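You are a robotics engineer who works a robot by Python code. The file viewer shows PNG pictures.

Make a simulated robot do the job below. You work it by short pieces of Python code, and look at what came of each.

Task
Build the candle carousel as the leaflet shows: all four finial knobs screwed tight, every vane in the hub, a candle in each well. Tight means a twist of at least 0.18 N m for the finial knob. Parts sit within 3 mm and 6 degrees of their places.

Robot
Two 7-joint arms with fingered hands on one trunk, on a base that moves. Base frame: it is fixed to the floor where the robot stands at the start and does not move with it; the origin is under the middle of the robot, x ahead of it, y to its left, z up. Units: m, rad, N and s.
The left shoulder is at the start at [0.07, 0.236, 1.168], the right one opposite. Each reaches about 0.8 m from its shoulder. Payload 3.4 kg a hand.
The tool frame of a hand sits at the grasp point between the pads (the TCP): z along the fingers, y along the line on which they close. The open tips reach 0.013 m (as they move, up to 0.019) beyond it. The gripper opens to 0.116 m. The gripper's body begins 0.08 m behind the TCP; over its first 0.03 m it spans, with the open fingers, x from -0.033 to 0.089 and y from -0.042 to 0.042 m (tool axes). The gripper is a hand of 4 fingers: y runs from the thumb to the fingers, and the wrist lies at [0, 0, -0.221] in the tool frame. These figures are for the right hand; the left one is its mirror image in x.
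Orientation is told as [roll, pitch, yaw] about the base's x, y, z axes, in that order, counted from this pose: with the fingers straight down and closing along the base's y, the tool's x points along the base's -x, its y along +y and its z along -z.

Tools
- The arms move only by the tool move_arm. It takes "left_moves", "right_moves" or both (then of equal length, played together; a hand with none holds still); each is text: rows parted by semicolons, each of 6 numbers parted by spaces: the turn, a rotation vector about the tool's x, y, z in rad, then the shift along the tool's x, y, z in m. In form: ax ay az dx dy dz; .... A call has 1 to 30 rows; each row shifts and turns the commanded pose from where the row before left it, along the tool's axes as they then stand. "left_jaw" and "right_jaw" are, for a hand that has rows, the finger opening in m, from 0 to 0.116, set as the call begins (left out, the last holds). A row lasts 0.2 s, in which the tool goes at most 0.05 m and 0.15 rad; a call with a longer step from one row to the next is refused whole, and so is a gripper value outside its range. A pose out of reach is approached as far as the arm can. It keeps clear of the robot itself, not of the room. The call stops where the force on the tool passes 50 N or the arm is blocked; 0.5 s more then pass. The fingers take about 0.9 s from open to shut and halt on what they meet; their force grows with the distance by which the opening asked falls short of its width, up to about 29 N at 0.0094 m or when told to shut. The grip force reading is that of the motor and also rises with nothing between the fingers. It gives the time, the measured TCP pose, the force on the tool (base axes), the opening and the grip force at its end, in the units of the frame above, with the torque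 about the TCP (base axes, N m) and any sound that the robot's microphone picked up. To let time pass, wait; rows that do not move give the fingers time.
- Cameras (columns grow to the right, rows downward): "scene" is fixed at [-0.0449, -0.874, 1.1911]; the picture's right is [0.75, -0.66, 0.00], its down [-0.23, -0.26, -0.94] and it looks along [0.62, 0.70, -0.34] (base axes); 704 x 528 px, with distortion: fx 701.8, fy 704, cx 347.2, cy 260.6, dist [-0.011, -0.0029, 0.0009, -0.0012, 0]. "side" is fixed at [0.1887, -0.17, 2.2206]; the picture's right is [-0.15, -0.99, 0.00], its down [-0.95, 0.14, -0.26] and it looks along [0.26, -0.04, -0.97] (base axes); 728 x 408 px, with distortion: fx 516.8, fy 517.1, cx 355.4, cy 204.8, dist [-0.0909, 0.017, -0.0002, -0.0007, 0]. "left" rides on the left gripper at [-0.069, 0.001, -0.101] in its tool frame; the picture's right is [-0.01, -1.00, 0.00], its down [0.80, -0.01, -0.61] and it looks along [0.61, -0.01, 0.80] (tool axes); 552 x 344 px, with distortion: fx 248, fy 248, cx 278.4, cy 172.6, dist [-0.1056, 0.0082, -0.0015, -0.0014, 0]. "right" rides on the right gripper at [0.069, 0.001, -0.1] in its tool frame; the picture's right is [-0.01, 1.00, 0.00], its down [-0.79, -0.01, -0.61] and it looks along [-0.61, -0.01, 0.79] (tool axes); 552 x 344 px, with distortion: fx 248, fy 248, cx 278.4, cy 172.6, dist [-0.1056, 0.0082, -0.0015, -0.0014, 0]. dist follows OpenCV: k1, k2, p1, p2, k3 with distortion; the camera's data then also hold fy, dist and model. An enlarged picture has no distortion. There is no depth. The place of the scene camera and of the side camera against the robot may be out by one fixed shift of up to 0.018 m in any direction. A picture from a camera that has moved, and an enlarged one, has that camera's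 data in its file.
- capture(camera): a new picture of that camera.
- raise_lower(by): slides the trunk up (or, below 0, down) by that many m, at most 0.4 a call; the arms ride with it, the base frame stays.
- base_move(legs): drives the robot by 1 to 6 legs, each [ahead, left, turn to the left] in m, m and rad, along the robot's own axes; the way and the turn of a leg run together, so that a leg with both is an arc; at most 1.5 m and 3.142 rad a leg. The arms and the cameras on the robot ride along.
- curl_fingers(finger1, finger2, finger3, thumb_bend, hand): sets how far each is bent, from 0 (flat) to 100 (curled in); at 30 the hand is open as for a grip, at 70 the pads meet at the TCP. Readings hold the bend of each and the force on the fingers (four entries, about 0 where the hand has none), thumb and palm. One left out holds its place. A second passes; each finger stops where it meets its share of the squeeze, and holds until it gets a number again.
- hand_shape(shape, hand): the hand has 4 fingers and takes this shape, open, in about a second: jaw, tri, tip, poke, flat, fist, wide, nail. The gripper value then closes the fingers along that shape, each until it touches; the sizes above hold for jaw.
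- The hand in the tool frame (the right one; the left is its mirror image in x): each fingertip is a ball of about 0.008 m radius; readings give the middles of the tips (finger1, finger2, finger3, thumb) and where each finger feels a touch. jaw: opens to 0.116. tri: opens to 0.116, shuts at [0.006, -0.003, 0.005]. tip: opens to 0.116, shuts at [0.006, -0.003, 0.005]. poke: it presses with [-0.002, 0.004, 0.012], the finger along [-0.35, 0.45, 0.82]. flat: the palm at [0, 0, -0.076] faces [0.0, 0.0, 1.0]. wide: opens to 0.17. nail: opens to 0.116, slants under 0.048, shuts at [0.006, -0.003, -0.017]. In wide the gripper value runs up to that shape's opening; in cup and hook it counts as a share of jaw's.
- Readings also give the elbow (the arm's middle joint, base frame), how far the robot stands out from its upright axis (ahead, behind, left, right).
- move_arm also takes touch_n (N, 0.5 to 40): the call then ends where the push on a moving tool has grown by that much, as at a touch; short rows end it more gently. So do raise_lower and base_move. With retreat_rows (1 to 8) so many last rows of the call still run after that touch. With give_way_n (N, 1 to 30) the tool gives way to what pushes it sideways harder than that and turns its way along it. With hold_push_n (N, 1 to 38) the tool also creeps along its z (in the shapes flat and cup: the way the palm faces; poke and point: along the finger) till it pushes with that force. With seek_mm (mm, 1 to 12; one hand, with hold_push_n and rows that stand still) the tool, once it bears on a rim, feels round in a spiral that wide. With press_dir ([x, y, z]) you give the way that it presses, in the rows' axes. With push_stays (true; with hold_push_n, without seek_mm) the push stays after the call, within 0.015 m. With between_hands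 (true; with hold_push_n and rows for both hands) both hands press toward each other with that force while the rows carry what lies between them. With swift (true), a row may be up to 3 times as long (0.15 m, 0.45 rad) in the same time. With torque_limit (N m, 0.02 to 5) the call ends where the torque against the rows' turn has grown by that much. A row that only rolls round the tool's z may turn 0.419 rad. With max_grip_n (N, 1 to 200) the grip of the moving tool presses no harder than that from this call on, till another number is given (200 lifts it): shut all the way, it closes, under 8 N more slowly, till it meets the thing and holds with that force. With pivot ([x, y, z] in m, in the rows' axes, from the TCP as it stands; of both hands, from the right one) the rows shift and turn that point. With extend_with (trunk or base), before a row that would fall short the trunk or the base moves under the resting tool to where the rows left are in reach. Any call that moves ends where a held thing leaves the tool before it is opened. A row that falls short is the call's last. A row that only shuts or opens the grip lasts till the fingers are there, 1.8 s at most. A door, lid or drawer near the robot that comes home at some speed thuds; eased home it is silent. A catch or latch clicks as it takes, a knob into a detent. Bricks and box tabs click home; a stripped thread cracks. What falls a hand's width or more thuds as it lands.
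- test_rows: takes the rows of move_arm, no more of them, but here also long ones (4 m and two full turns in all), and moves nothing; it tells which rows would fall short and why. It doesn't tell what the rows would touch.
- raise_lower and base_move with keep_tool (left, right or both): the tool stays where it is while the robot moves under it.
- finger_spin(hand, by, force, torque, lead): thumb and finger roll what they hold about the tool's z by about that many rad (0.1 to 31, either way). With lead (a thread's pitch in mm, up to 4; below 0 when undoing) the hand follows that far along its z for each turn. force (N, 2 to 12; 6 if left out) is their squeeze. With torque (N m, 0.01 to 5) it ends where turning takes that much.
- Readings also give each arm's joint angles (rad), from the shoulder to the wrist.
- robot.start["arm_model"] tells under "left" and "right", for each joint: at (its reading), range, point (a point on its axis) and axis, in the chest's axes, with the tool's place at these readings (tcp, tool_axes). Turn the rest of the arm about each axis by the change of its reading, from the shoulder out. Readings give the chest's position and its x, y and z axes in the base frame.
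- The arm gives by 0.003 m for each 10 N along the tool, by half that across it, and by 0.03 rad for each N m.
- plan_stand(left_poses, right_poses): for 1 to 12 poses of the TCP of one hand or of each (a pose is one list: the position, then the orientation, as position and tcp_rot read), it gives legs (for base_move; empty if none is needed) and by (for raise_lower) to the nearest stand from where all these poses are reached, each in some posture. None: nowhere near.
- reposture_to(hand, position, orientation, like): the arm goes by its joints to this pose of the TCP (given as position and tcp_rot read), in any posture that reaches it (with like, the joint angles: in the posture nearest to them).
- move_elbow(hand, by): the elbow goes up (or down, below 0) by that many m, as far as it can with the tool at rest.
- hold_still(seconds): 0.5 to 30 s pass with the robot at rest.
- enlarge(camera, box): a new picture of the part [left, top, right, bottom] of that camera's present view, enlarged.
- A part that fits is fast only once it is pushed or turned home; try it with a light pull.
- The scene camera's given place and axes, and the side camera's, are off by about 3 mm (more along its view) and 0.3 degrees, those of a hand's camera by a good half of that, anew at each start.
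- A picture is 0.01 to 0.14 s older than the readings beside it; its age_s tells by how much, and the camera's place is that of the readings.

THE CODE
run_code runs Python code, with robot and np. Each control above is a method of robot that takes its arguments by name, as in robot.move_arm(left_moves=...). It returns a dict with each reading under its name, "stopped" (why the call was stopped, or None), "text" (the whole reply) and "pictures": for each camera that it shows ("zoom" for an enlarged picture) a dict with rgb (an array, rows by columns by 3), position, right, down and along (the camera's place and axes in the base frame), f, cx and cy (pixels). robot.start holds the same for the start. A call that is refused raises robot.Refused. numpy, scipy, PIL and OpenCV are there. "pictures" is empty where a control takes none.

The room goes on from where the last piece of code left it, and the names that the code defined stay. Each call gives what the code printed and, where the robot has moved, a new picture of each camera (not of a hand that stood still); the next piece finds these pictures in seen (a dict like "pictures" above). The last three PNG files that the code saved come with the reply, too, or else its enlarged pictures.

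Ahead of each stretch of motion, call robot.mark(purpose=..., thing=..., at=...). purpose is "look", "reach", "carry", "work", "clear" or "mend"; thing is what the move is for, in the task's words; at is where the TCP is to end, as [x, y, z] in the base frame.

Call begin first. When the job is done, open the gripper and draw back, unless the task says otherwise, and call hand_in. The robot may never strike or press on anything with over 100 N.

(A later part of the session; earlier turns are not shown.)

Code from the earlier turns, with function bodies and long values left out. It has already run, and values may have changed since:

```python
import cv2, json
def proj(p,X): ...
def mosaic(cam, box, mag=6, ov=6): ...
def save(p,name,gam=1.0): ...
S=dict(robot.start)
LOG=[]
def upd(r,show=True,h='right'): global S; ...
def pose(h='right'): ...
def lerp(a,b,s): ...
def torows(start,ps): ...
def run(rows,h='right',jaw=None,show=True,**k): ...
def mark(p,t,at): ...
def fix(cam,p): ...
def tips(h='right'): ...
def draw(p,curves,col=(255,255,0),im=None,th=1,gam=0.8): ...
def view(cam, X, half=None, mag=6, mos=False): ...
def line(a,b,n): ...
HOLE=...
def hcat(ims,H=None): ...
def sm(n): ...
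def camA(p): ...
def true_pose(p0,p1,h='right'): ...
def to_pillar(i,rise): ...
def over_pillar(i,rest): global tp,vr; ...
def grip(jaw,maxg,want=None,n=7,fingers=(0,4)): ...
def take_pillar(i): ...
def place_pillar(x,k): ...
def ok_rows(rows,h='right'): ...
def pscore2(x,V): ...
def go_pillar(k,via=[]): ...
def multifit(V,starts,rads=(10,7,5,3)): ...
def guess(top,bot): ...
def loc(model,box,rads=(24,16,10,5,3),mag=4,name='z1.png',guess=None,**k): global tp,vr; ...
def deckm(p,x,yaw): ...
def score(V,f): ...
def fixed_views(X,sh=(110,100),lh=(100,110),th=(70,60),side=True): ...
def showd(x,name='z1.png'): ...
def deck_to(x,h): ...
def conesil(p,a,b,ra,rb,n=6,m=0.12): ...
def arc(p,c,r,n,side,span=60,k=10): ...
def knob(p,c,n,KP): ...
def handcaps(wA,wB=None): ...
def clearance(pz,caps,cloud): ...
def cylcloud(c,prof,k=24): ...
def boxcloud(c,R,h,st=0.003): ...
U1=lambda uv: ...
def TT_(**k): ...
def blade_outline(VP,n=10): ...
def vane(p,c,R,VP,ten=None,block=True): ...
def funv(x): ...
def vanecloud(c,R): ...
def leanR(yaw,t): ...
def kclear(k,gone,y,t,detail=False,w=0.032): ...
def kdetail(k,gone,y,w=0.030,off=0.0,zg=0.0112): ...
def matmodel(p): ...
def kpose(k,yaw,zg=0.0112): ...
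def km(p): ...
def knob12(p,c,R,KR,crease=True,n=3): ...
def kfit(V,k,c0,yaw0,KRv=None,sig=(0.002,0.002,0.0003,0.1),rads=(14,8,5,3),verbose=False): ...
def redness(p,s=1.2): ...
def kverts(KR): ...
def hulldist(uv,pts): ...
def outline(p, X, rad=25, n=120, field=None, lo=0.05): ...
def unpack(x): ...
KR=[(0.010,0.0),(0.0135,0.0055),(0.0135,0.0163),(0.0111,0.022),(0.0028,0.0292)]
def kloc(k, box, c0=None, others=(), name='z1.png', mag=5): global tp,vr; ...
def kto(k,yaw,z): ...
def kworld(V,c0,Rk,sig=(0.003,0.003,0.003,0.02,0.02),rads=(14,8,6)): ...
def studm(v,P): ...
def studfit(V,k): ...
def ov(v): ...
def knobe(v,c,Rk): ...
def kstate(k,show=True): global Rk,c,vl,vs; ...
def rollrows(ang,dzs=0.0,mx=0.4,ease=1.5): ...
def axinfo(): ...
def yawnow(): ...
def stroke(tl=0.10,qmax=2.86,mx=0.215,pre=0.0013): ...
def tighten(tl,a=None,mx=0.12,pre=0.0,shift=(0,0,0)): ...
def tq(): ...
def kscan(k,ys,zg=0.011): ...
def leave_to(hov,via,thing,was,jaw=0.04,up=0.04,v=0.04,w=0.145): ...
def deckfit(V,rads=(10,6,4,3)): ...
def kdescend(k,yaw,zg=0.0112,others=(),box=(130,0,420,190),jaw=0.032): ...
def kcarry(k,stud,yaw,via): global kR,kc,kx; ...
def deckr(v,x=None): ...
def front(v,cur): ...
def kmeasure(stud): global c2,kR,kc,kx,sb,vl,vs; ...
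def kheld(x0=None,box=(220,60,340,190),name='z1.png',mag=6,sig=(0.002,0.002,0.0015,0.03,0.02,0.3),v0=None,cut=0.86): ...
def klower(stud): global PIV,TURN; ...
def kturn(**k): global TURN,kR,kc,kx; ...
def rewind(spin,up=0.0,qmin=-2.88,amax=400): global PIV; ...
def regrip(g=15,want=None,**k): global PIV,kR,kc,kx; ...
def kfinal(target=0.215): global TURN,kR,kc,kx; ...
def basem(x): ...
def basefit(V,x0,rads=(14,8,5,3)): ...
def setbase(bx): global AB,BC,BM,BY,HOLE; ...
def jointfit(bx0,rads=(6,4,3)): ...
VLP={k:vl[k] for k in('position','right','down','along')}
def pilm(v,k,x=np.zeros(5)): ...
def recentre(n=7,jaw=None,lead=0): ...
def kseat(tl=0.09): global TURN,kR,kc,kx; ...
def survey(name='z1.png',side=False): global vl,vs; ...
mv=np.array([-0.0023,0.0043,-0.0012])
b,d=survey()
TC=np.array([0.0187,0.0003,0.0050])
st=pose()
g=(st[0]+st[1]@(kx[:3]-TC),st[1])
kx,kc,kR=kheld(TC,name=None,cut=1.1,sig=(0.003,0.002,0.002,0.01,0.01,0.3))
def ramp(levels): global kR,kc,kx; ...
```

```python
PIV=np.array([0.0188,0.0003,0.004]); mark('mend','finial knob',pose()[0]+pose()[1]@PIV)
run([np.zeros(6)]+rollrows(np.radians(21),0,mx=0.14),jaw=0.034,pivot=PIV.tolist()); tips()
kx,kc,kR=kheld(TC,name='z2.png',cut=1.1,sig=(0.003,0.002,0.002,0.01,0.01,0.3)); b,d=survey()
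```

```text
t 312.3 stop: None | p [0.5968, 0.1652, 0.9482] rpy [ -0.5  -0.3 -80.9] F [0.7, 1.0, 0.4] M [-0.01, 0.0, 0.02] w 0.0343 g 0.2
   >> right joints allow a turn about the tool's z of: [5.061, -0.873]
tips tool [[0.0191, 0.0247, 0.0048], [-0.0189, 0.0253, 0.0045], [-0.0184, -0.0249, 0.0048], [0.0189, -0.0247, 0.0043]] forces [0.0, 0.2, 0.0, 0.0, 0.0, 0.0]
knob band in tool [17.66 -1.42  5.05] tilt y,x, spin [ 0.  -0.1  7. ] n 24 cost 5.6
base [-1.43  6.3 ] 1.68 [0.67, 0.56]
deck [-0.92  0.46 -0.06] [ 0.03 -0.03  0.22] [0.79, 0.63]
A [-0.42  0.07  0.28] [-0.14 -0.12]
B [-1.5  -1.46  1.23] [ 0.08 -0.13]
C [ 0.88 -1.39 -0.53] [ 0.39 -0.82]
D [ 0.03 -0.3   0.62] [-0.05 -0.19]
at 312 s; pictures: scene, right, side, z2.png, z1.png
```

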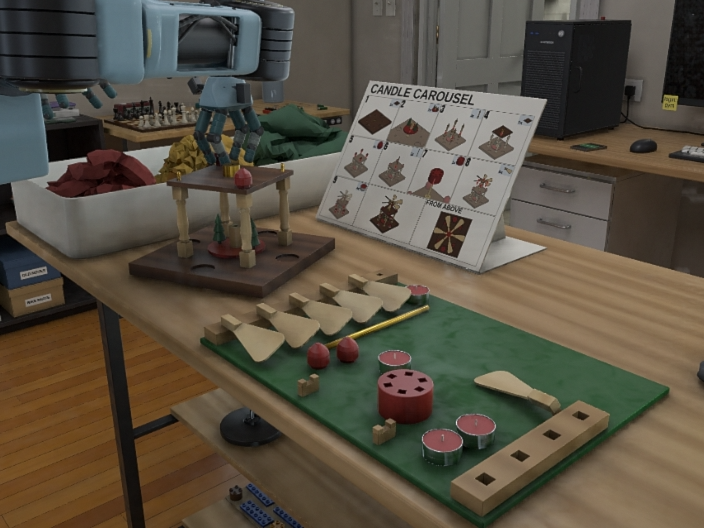

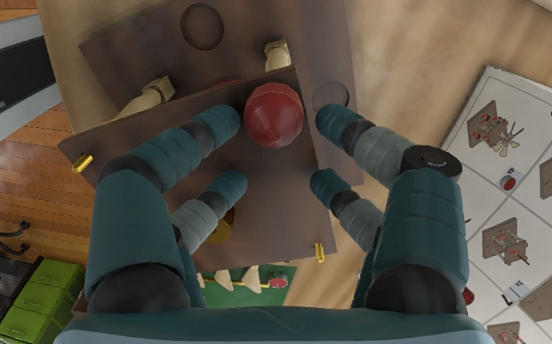

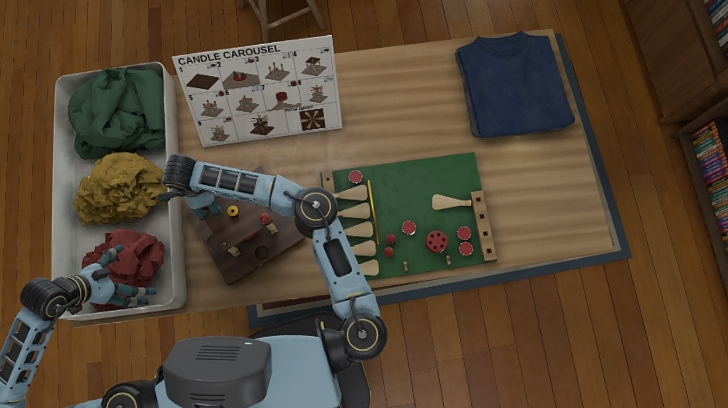

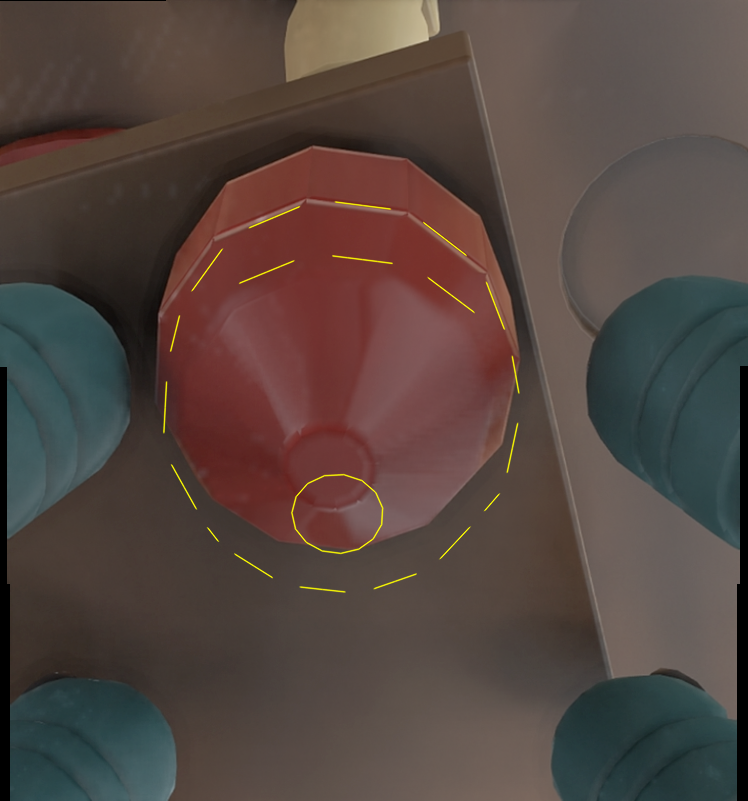

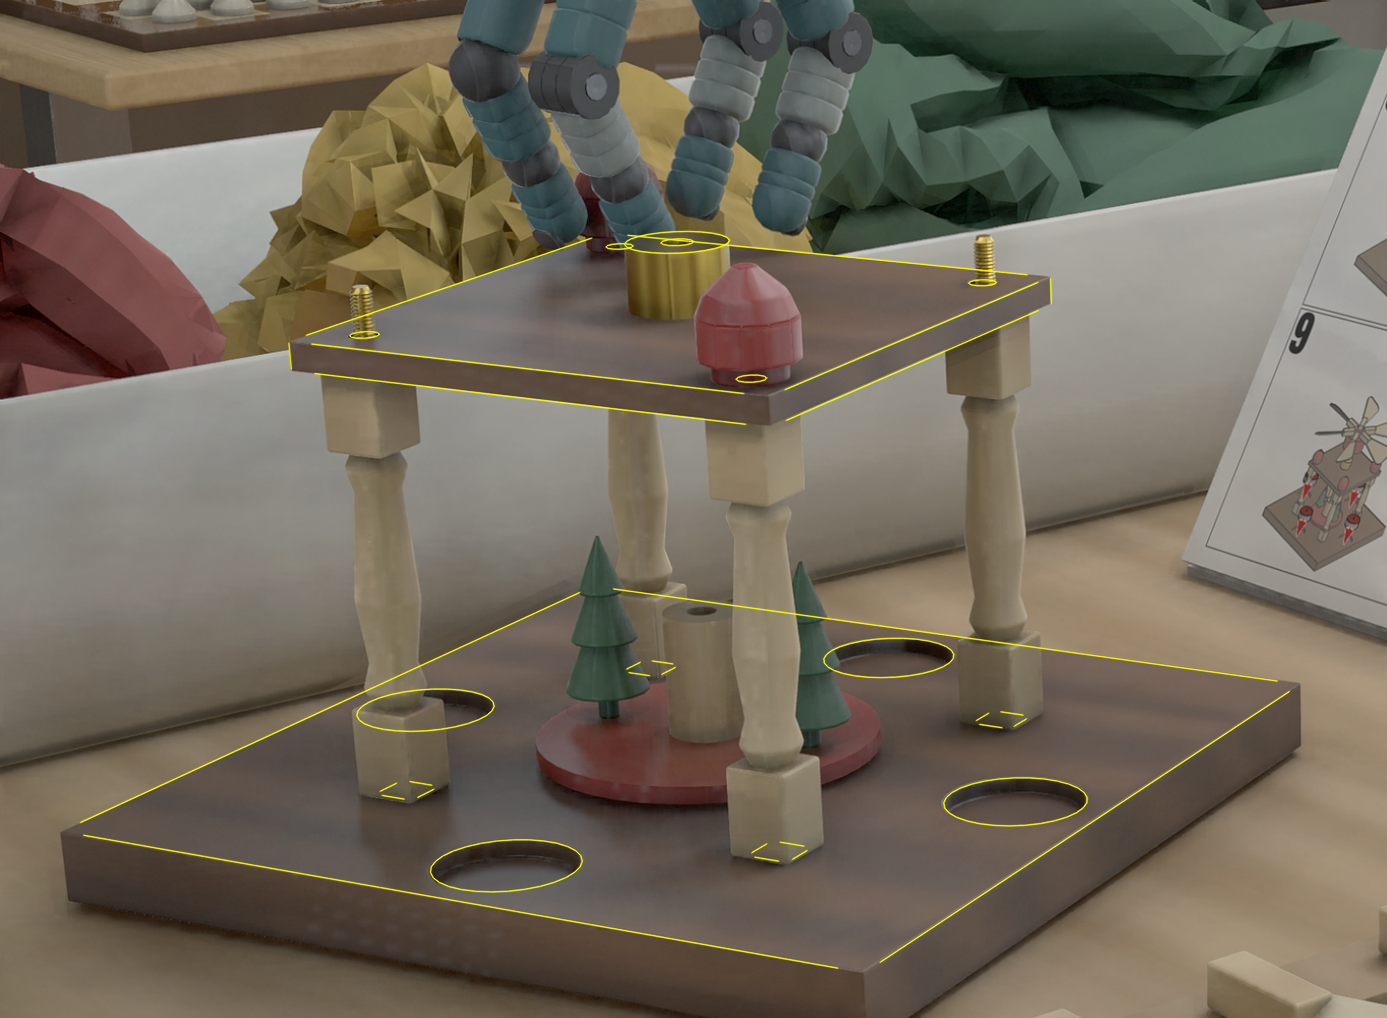

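```python
_kheld=kheld
def kheld(x0=None,box=(220,60,340,190),**k):
    v0=fix('right',mosaic('right',list(box),mag=6)); fr=redness(v0); p,R=true_pose(None,v0); Vt=kverts(KR)
    x0=np.array([0.019,0,0.004] if x0 is None else x0[:3],float); M=np.clip((fr-0.14)/0.06,-1,1); best=(-1e18,)
    for dx in np.arange(-0.008,0.0081,0.001):
        for dy in np.arange(-0.003,0.0031,0.001):
            x=x0+[dx,dy,0]; uv=proj(v0,p+R@x+R[:,2]*0.011+Vt@(R@np.diag([1,-1,-1.])).T)
            m=np.zeros(M.shape,np.uint8); cv2.fillConvexPoly(m,cv2.convexHull(uv.astype(np.int32)),1); best=max(best,(float(M[m>0].sum()),dx,dy))
    return _kheld(x0+[best[1],best[2],0],v0=v0,**k)
kx,kc,kR=kheld(TC,name='z3.png',cut=1.1,sig=(0.002,0.002,0.002,0.01,0.01,0.3))
st=pose(); g=(st[0]+st[1]@(kx[:3]-TC),st[1]); mark('mend','finial knob',g[0])
if np.linalg.norm(kx[:3]-TC)<0.005:
    run(torows(st,[lerp(st,g,s) for s in sm(3)]),show=False)
    kx,kc,kR=kheld(TC,name=None,cut=1.1,sig=(0.002,0.002,0.002,0.01,0.01,0.3))
    if abs(kx[0]-TC[0])<0.0008: ok=ramp([8,15])
```

```text
knob band in tool [21.8  -1.63  4.75] tilt y,x, spin [ 1.3 -0.7  7.3] n 92 cost 15.6
knob band in tool [17.09  0.3   5.32] tilt y,x, spin [-0.  -0.6  7.2] n 81 cost 14.6
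at 313 s; pictures: scene, right, side, z3.png
```

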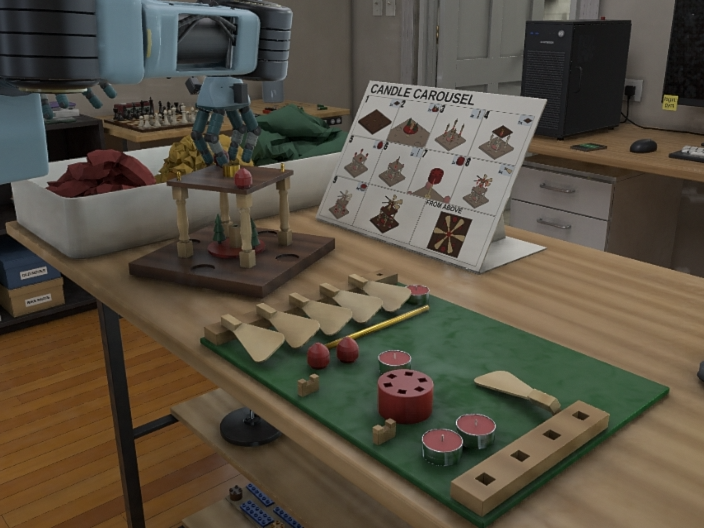

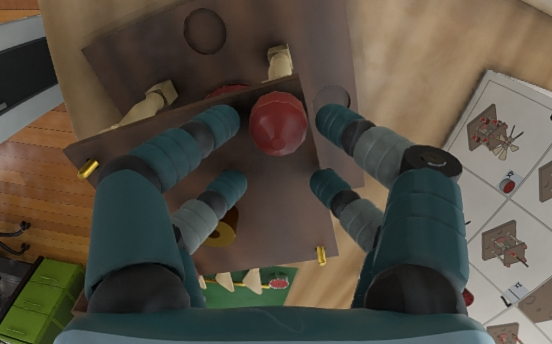

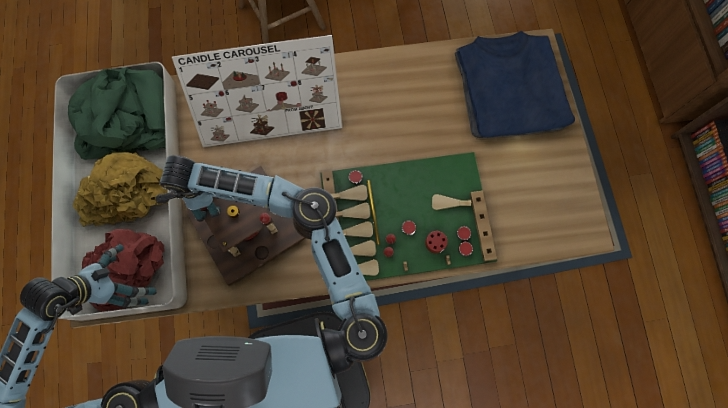

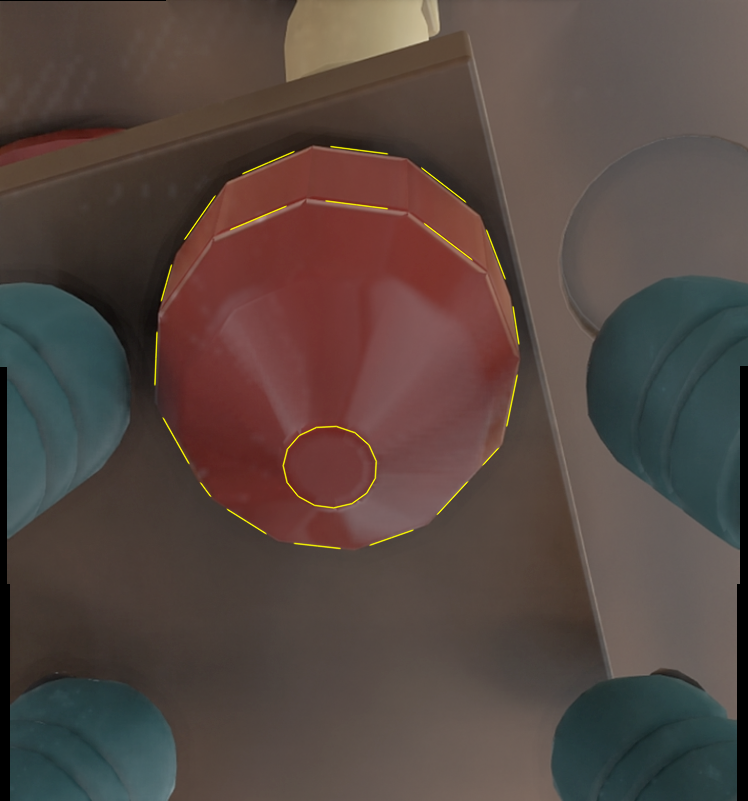

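```python
st=pose(); g=(st[0]+st[1]@np.array([-0.0016,0,0]),st[1]); run(torows(st,line(st,g,2)),show=False)
kx,kc,kR=kheld(TC,name=None,cut=1.1,sig=(0.002,0.002,0.002,0.01,0.01,0.3))
if abs(kx[0]-TC[0])<0.0012: ok=ramp([8,15])
```

```text
knob band in tool [20.26 -0.05  4.93] tilt y,x, spin [ 1.4 -0.7  7.2] n 86 cost 11.6
at 314 s; pictures: scene, side, 1622_zoom.png, 1623_zoom.png, 1624_zoom.png
```

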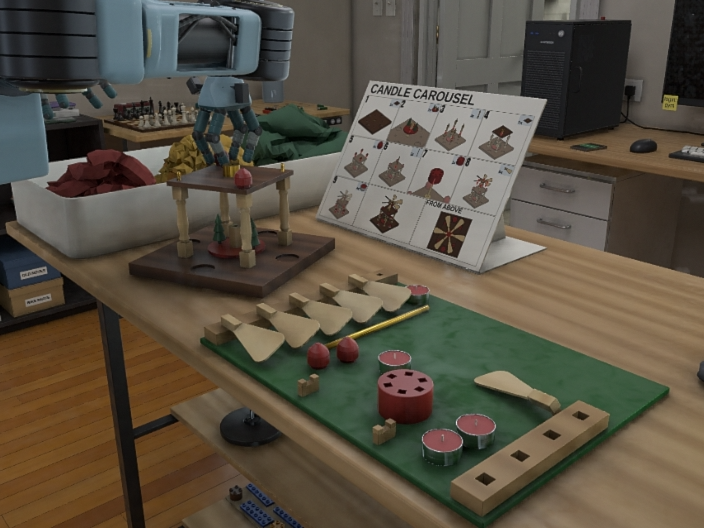

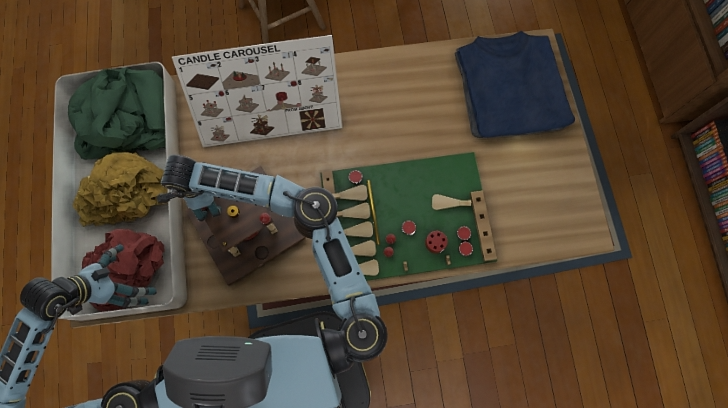

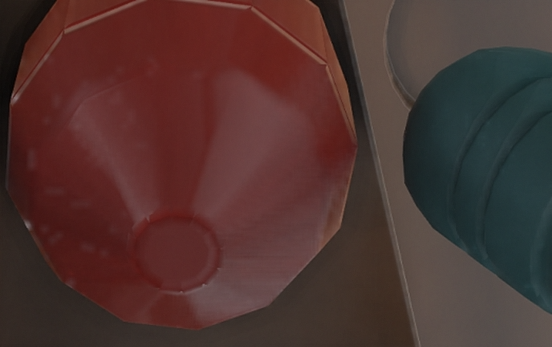

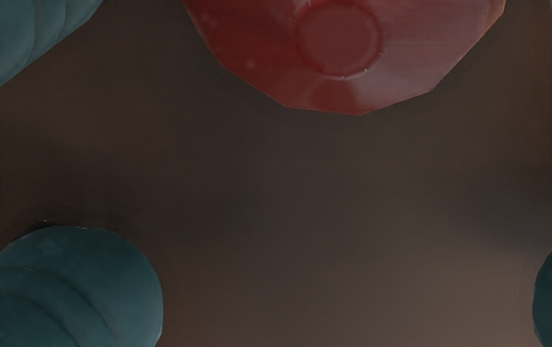

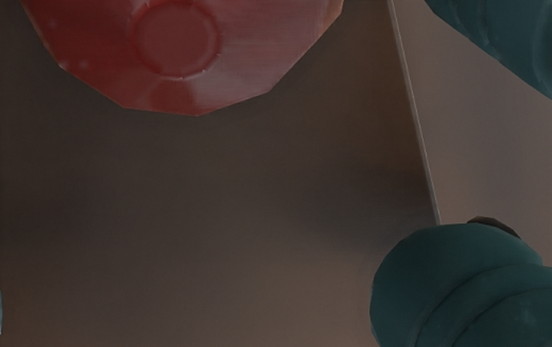

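```python
for L in LOG[-3:]: print(L['clock'],L['right_position'],np.round(np.degrees(L['right_tcp_rot']),2))
ims=[]
for i in range(3):
    kx,kc,kR=kheld(TC,name=None,cut=1.1,sig=(0.002,0.002,0.002,0.02,0.02,0.3))
    v=view('scene',HOLE['C']+[0,0,0.07],half=(40,62)); ims.append((255*(v['rgb']/255.)**0.6).astype(np.uint8))
    if i<2: upd(robot.hold_still(seconds=0.5),False); print(S['right_position'])
save(hcat(ims,900),'z1.png')
v=view('left',HOLE['C']+[0,0,0.07],half=(35,70)); v.update(VLP); save(cv2.resize(draw(v,pilm(v,'C'),gam=0.6),None,fx=1.3,fy=1.3),'z2.png')
```

```text
312.3 [0.5968, 0.1652, 0.9482] [ -0.52  -0.29 -80.9 ]
313.1 [0.5951, 0.1677, 0.9489] [ -0.57  -0.4  -80.9 ]
313.9 [0.5961, 0.1652, 0.9481] [ -0.57  -0.17 -80.9 ]
knob band in tool [20.25 -0.05  4.98] tilt y,x, spin [ 1.6 -0.8  7.1] n 84 cost 8.2
[0.596, 0.1652, 0.948]
knob band in tool [19.75  0.23  5.47] tilt y,x, spin [ 0.4 -1.2  7.7] n 95 cost 18.8
[0.5959, 0.1653, 0.948]
knob band in tool [19.66  0.27  5.51] tilt y,x, spin [ 0.5 -1.3  7.5] n 93 cost 19.0
at 315 s; pictures: scene, side, z2.png
```

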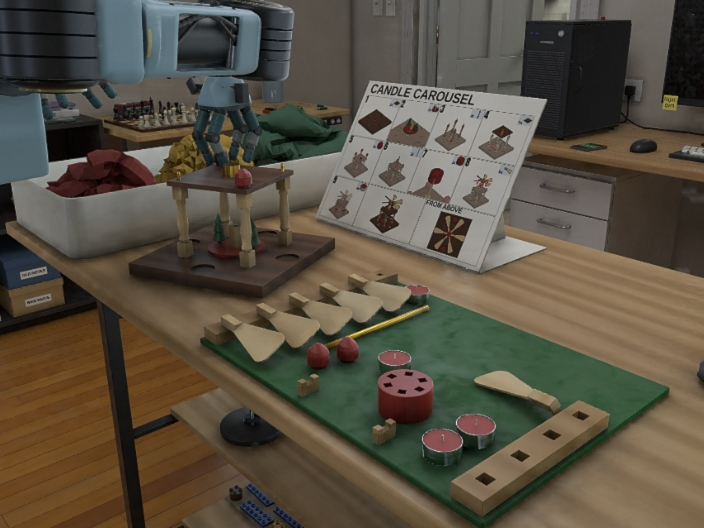

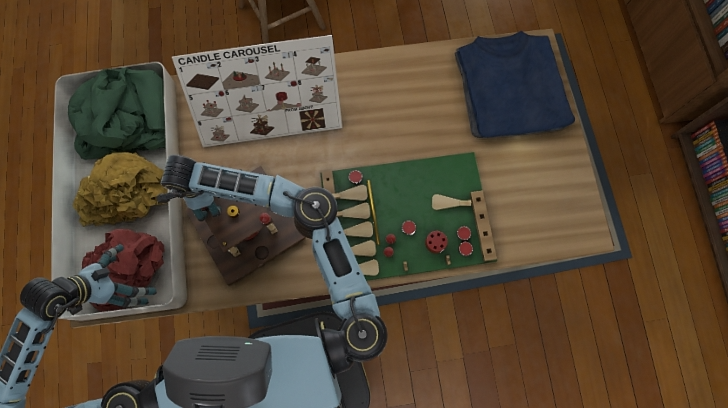

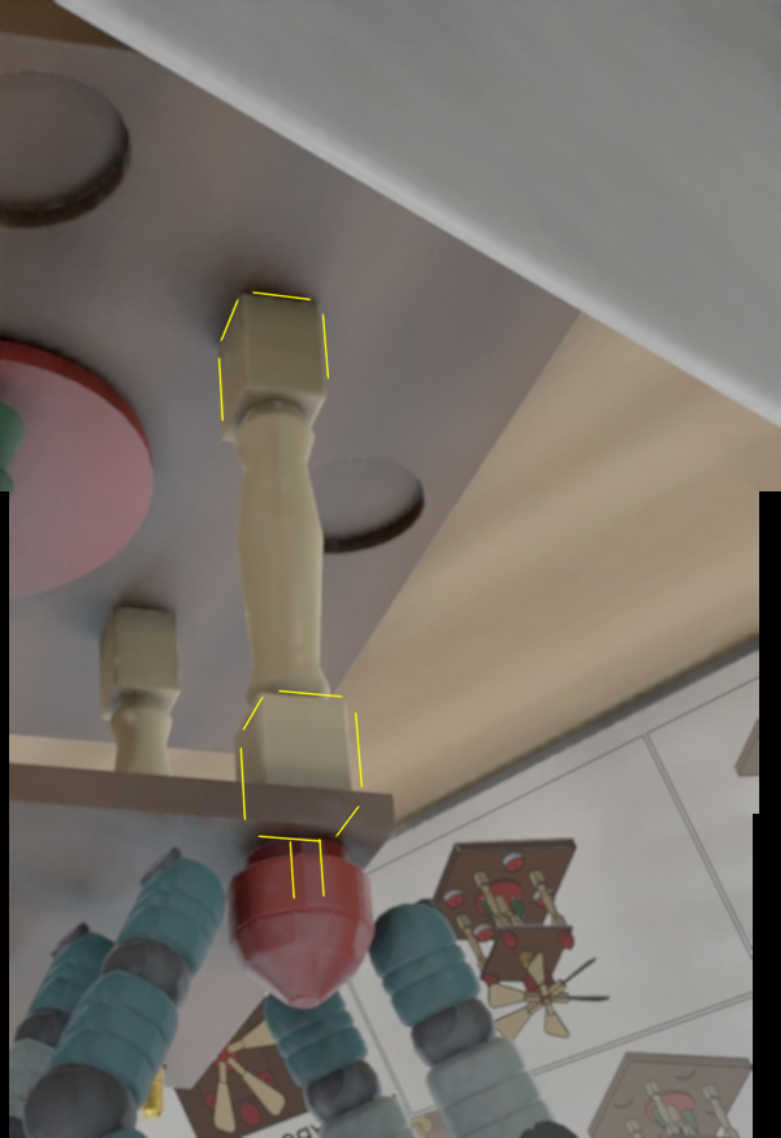

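```python
ok=ramp([8,15]); print(ok,S.get('right_touch'))
```

```text
t 317.2 stop: None | p [0.596, 0.1652, 0.9476] rpy [ -0.4  -0.4 -81. ] F [-0.2, 0.6, 0.4] M [-0.03, -0.06, 0.0] w 0.0143 g 8.1
tips tool [[0.019, 0.0179, 0.005], [-0.019, 0.0058, 0.0034], [-0.0189, -0.0048, 0.0039], [0.019, -0.0181, 0.0043]] forces [7.5, 0.0, 0.0, 0.0, 7.5, 0.1]
knob band in tool [19.52 -0.1   5.09] tilt y,x, spin [ 0.3 -0.1  6.3] n 58 cost 10.8
t 318.5 stop: None | p [0.5958, 0.1666, 0.9478] rpy [ -0.4  -0.4 -81. ] F [-0.8, -0.9, 0.3] M [0.02, -0.03, -0.04] w 0.0137 g 15.0
   >> right joints allow a turn about the tool's z of: [5.061, -0.873]
tips tool [[0.019, 0.0179, 0.005], [-0.0188, 0.0045, 0.0039], [-0.0189, -0.0048, 0.0039], [0.019, -0.0181, 0.0043]] forces [14.0, 0.0, 0.0, 0.1, 14.3, 0.1]
knob band in tool [19.45  0.01  4.92] tilt y,x, spin [ 0.1 -0.1  6. ] n 69 cost 13.3
True [[0.0186, 0.0138, 0.0037], None, None, [0.0192, -0.0135, 0.0031]]
at 318 s; pictures: scene, right, side, z2.png
```

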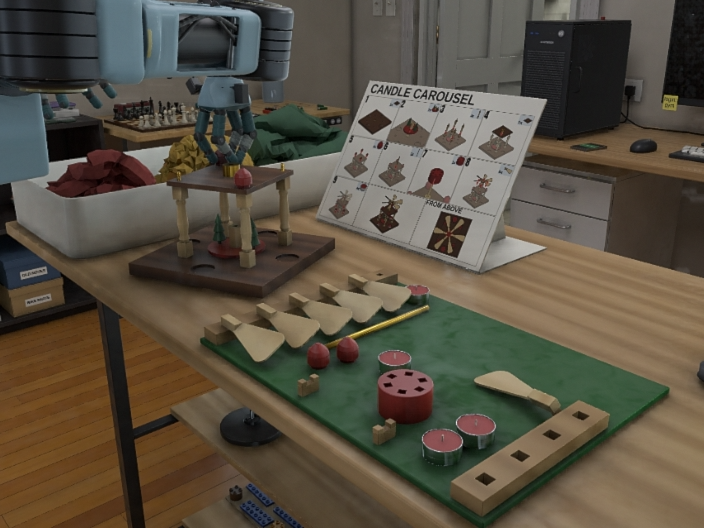

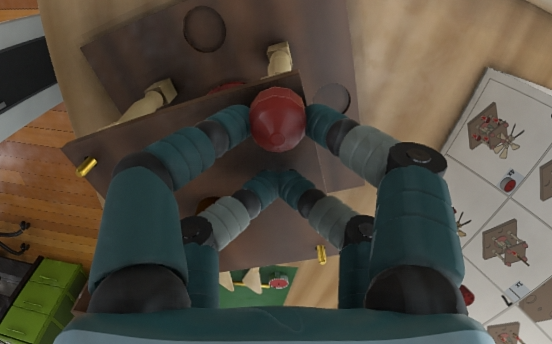

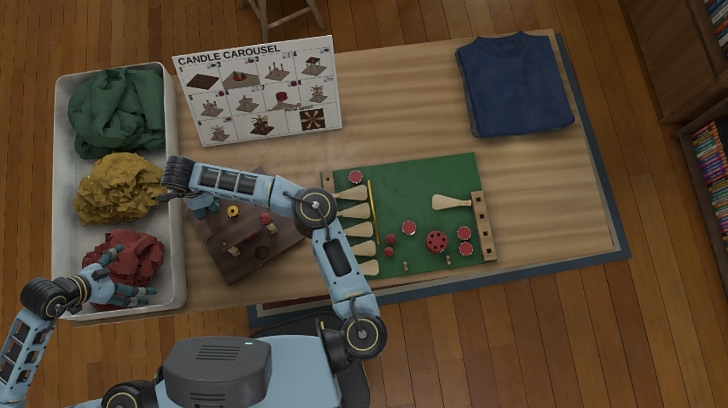

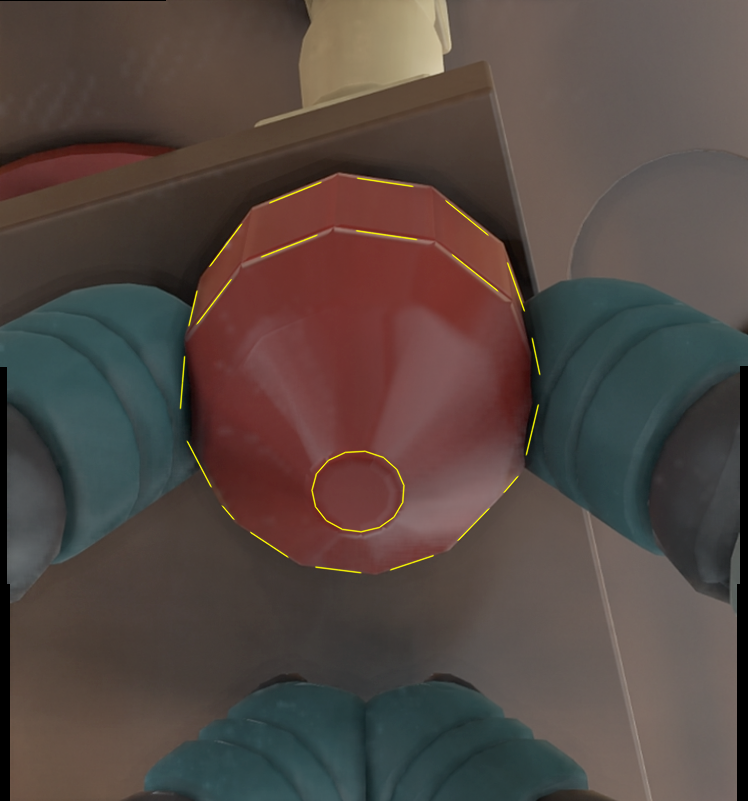

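```python
def kseat(tl=0.085,shift=(0,0,0)):
    global TURN,kx,kc,kR
    fast=np.radians(max(0,1095-TURN)); n=min(24,int(fast/0.148))
    seq=[0.07]+[0.148]*n+[0.12]; seq+=[0.09]*(30-len(seq))
    for rep_ in range(3):
        room=2.7-S['right_joint angles'][6]; seq=[a for a,c in zip(seq,np.cumsum(seq)) if c<room]
        if not seq: print('no room left'); break
        rows=[np.array([0,0,a,0,0,a/6283.]) for a in seq]
        if rep_==0:
            for r in rows[:2]: r[5]+=0.0006; r[3:]+=pose()[1].T@np.array(shift)/2
        y0=yawnow(); r=run(rows,pivot=PIV.tolist(),torque_limit=tl if rep_==0 else tl-0.03); TURN+=(y0-yawnow())%360
        print('   torque',round(tq(),3),'total turn',round(TURN))
        if r['stopped'] or tq()>0.08: break
        seq=[0.09]*25
    tips(); kx,kc,kR=kheld(kx,name='z2.png'); return r
PIV=np.r_[kx[:2],0.004]; K=pose()[0]+pose()[1]@PIV+[-0.001,-0.0004,0]; off=K-HOLE['C']-[-0.0004,0,0]; print('lean',1000*off[:2])
mark('work','finial knob',pose()[0]+pose()[1]@PIV); kseat(shift=np.r_[-0.8*off[:2],0]); axinfo(); kstate('C')
```

```text
lean [-2.1188 -1.233 ]
t 324.1 stop: stopped in row 25 (right hand): the torque grew by the amount asked; the commanded pose is now the measured one | p [0.5926, 0.2053, 0.9469] rpy [ 0.6  0.1 94.2] F [0.3, -1.3, -0.4] M [0.0, 0.01, 0.05] w 0.0138 g 15.3
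   >> right joints allow a turn about the tool's z of: [1.92, -4.014] / stopped in row 25 (right hand): the torque grew by the amount asked; the commanded pose is now the measured one
   torque 0.046 total turn 1124
tips tool [[0.019, 0.0179, 0.005], [-0.0188, 0.0045, 0.0039], [-0.0189, -0.0048, 0.0039], [0.0184, -0.0168, 0.0035]] forces [14.6, 0.0, 0.1, 0.0, 14.2, 0.1]
knob band in tool [19.91  0.12  4.61] tilt y,x, spin [1.2 0.6 9.4] n 69 cost 7.5
   axis at [0.594  0.1859 0.9429] Mz about axis 0.046 q7 1.119
at 324 s; pictures: scene, right, side, z2.png, z1.png
```

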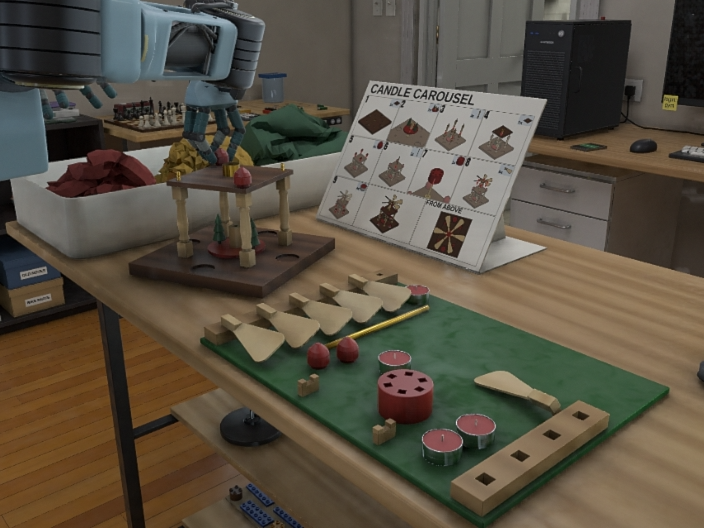

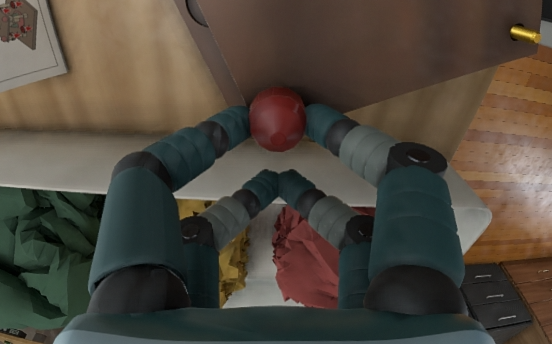

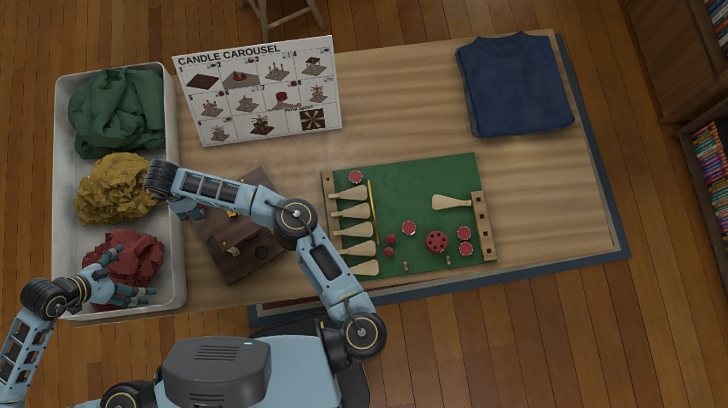

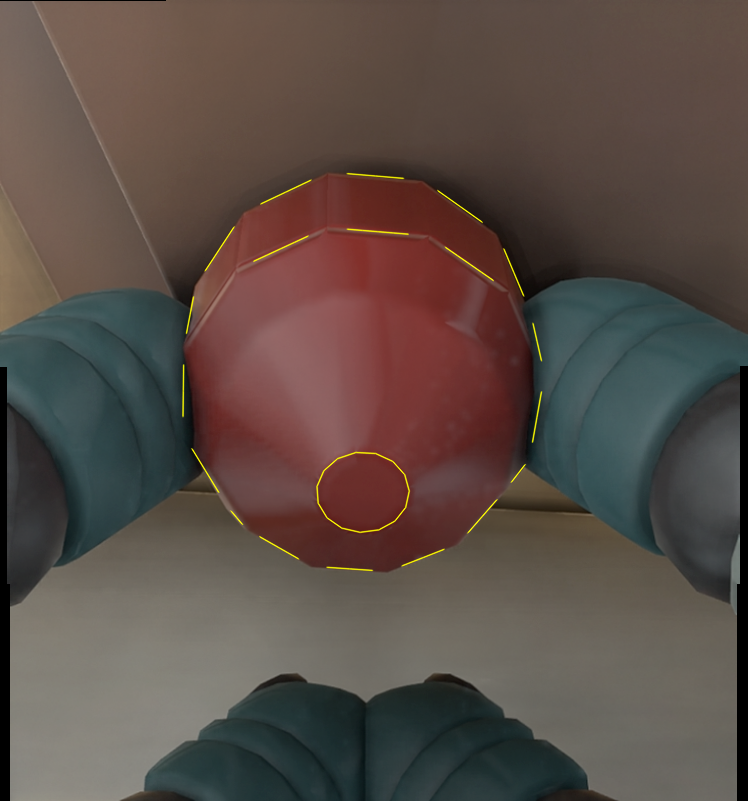

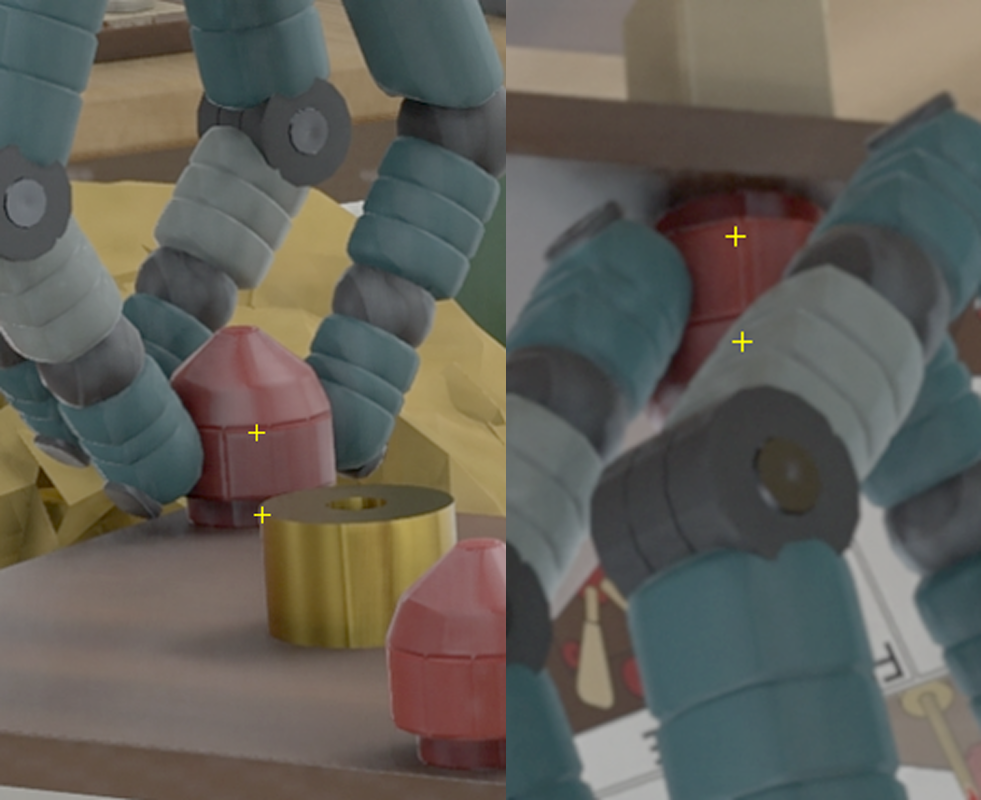

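```python
def ramp(levels,tol=0.0019):
    global kx,kc,kR
    x0=kx[0]
    for g in levels:
        grip(0.0,g,n=1,want=0.65*min(g,29)); kx,kc,kR=kheld(kx,name='z2.png')
        if abs(kx[0]-x0)>0.0012 or abs(kx[0]-0.0187)>tol or min(S['right_finger forces'][i] for i in(0,4))<0.6*min(g,29): print('knob is shifting'); return False
    return True
def ktight(target=0.21):
    global TURN,kx,kc,kR,PIV
    PIV=np.r_[kx[:2],0.004]; t0=np.clip(tq(),0.03,0.1); y0=yawnow()
    r=run([np.array([0,0,0.055,0,0,0.00001])]*min(24,int((2.85-S['right_joint angles'][6])/0.055)),pivot=PIV.tolist(),torque_limit=target-t0); TURN+=(y0-yawnow())%360; T=[tq()]
    for i in range(2): upd(robot.hold_still(seconds=0.5),False); T.append(tq())
    print('   torque',np.round(T,3),'total turn',round(TURN)); tips(); kx,kc,kR=kheld(kx,name='z2.png'); return T
if ramp([22,30]): T=ktight()
kstate('C')
```

```text
t 324.8 stop: None | p [0.5927, 0.2052, 0.9467] rpy [ 0.6  0.1 94.3] F [-0.3, -1.0, -0.7] M [0.08, 0.01, 0.04] w 0.0141 g 21.6
   >> right joints allow a turn about the tool's z of: [1.92, -4.014]
tips tool [[0.019, 0.0179, 0.005], [-0.0183, 0.0054, 0.0027], [-0.0189, -0.0048, 0.0039], [0.0184, -0.0168, 0.0035]] forces [21.5, 0.1, 0.0, 0.1, 21.5, 0.1]
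knob band in tool [19.85  0.24  4.33] tilt y,x, spin [1.1 0.7 9.3] n 71 cost 7.5
t 325.5 stop: None | p [0.5926, 0.2053, 0.9467] rpy [ 0.6  0.2 94.4] F [0.7, -1.2, 1.0] M [0.05, 0.03, 0.09] w 0.0136 g 29.3
   >> right joints allow a turn about the tool's z of: [1.92, -4.014]
tips tool [[0.0192, 0.0175, 0.0049], [-0.0183, 0.0054, 0.0027], [-0.0192, -0.004, 0.0035], [0.02, -0.0168, 0.0041]] forces [27.3, 0.0, 0.0, 0.1, 27.4, 0.1]
knob band in tool [20.14  0.22  4.28] tilt y,x, spin [1.  0.7 8.9] n 69 cost 7.6
t 329.6 stop: stopped in row 11 (right hand): the torque grew by the amount asked; the commanded pose is now the measured one | p [0.6021, 0.2037, 0.9464] rpy [ 0.6  0.5 65.1] F [0.8, -0.9, -0.5] M [0.04, -0.02, 0.14] w 0.0137 g 28.9
   >> right joints allow a turn about the tool's z of: [1.396, -4.538] / stopped in row 11 (right hand): the torque grew by the amount asked; the commanded pose is now the measured one
   torque [0.118 0.168 0.139] total turn 1153
tips tool [[0.0191, 0.0172, 0.004], [-0.0183, 0.0054, 0.0027], [-0.0192, -0.004, 0.0035], [0.0181, -0.0172, 0.0042]] forces [28.7, 0.1, 0.0, 0.0, 28.8, 0.0]
knob band in tool [20.07  0.04  3.98] tilt y,x, spin [  0.3   0.6 -17.5] n 73 cost 7.7
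at 331 s; pictures: scene, right, side, z2.png, z1.png
```

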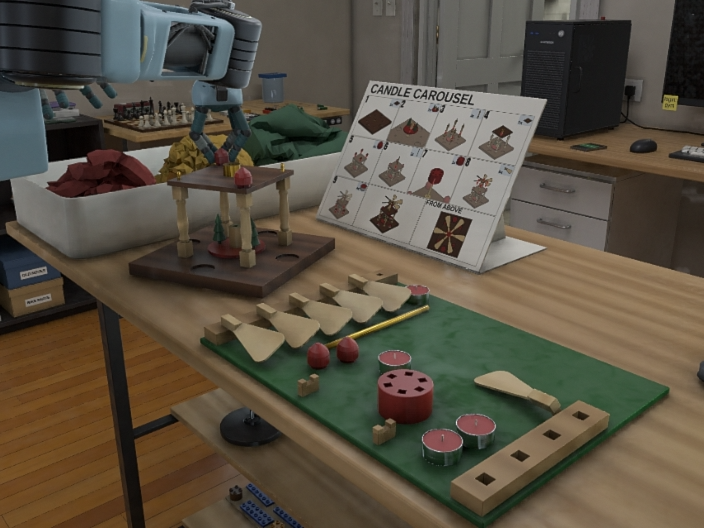

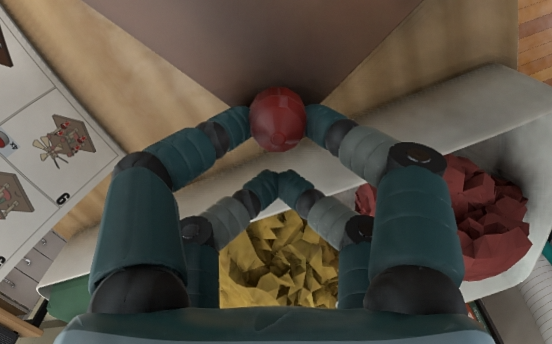

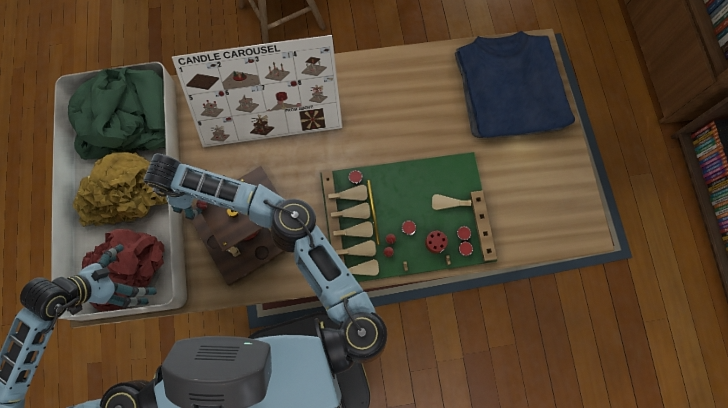

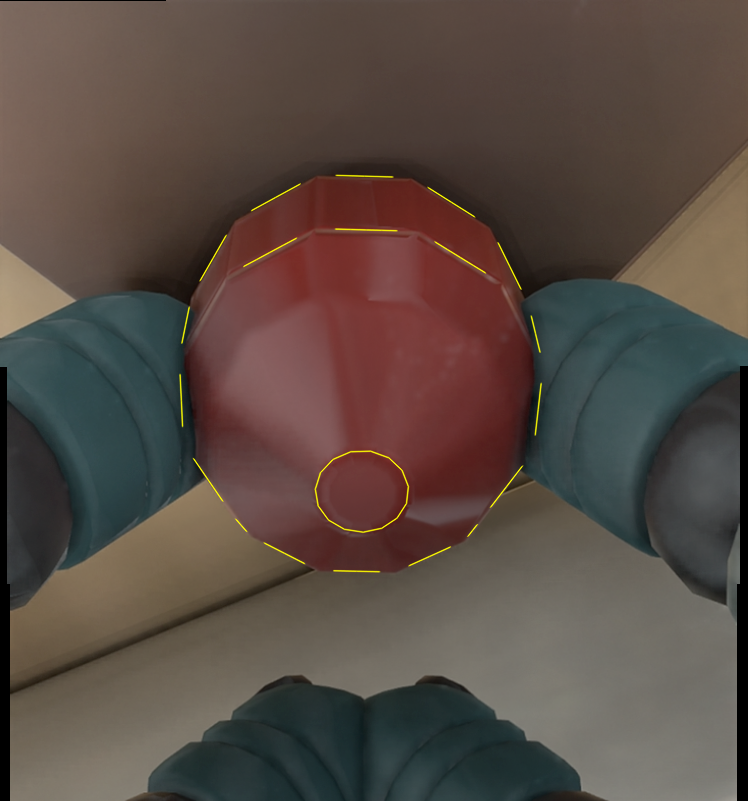

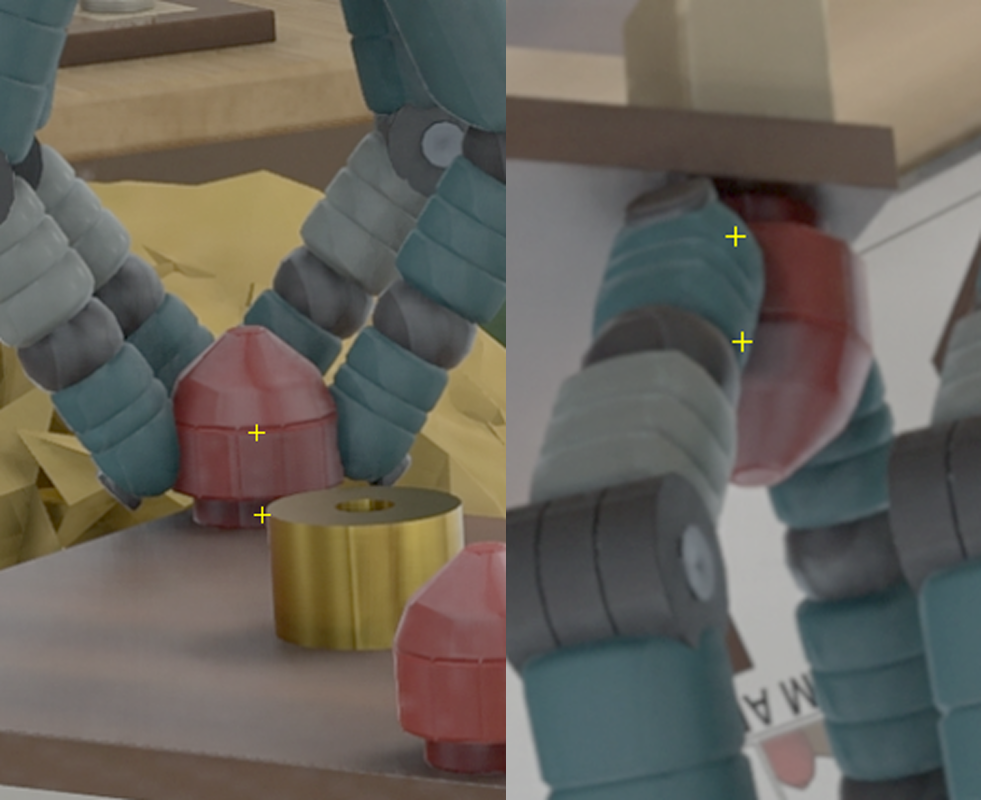

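```python
def kmore(tl):
    global TURN,kx,kc,kR
    y0=yawnow(); r=run([np.array([0,0,0.04,0,0,0.00001])]*14,pivot=PIV.tolist(),torque_limit=tl); TURN+=(y0-yawnow()+180)%360-180; T=[tq()]
    for i in range(2): upd(robot.hold_still(seconds=0.5),False); T.append(tq())
    print('   torque',np.round(T,3),'total turn',round(TURN)); tips(); kx,kc,kR=kheld(kx,name='z2.png'); return T
T=kmore(0.11); kstate('C')
```

```text
t 332.9 stop: stopped in row 6 (right hand): the torque grew by the amount asked; the commanded pose is now the measured one | p [0.6056, 0.2026, 0.945] rpy [ 0.6  0.8 55.7] F [0.3, -0.6, -0.3] M [0.03, 0.03, 0.2] w 0.0141 g 29.0
   >> right joints allow a turn about the tool's z of: [1.222, -4.712] / stopped in row 6 (right hand): the torque grew by the amount asked; the commanded pose is now the measured one
   torque [0.188 0.223 0.178] total turn 1163
tips tool [[0.0191, 0.0172, 0.004], [-0.0183, 0.0054, 0.0027], [-0.0192, -0.004, 0.0035], [0.0181, -0.0172, 0.0042]] forces [30.2, 0.1, 0.0, 0.0, 30.2, 0.1]
knob band in tool [20.   -0.12  3.91] tilt y,x, spin [  0.4   0.7 -15.3] n 71 cost 8.2
at 334 s; pictures: scene, right, side, z2.png, z1.png
```

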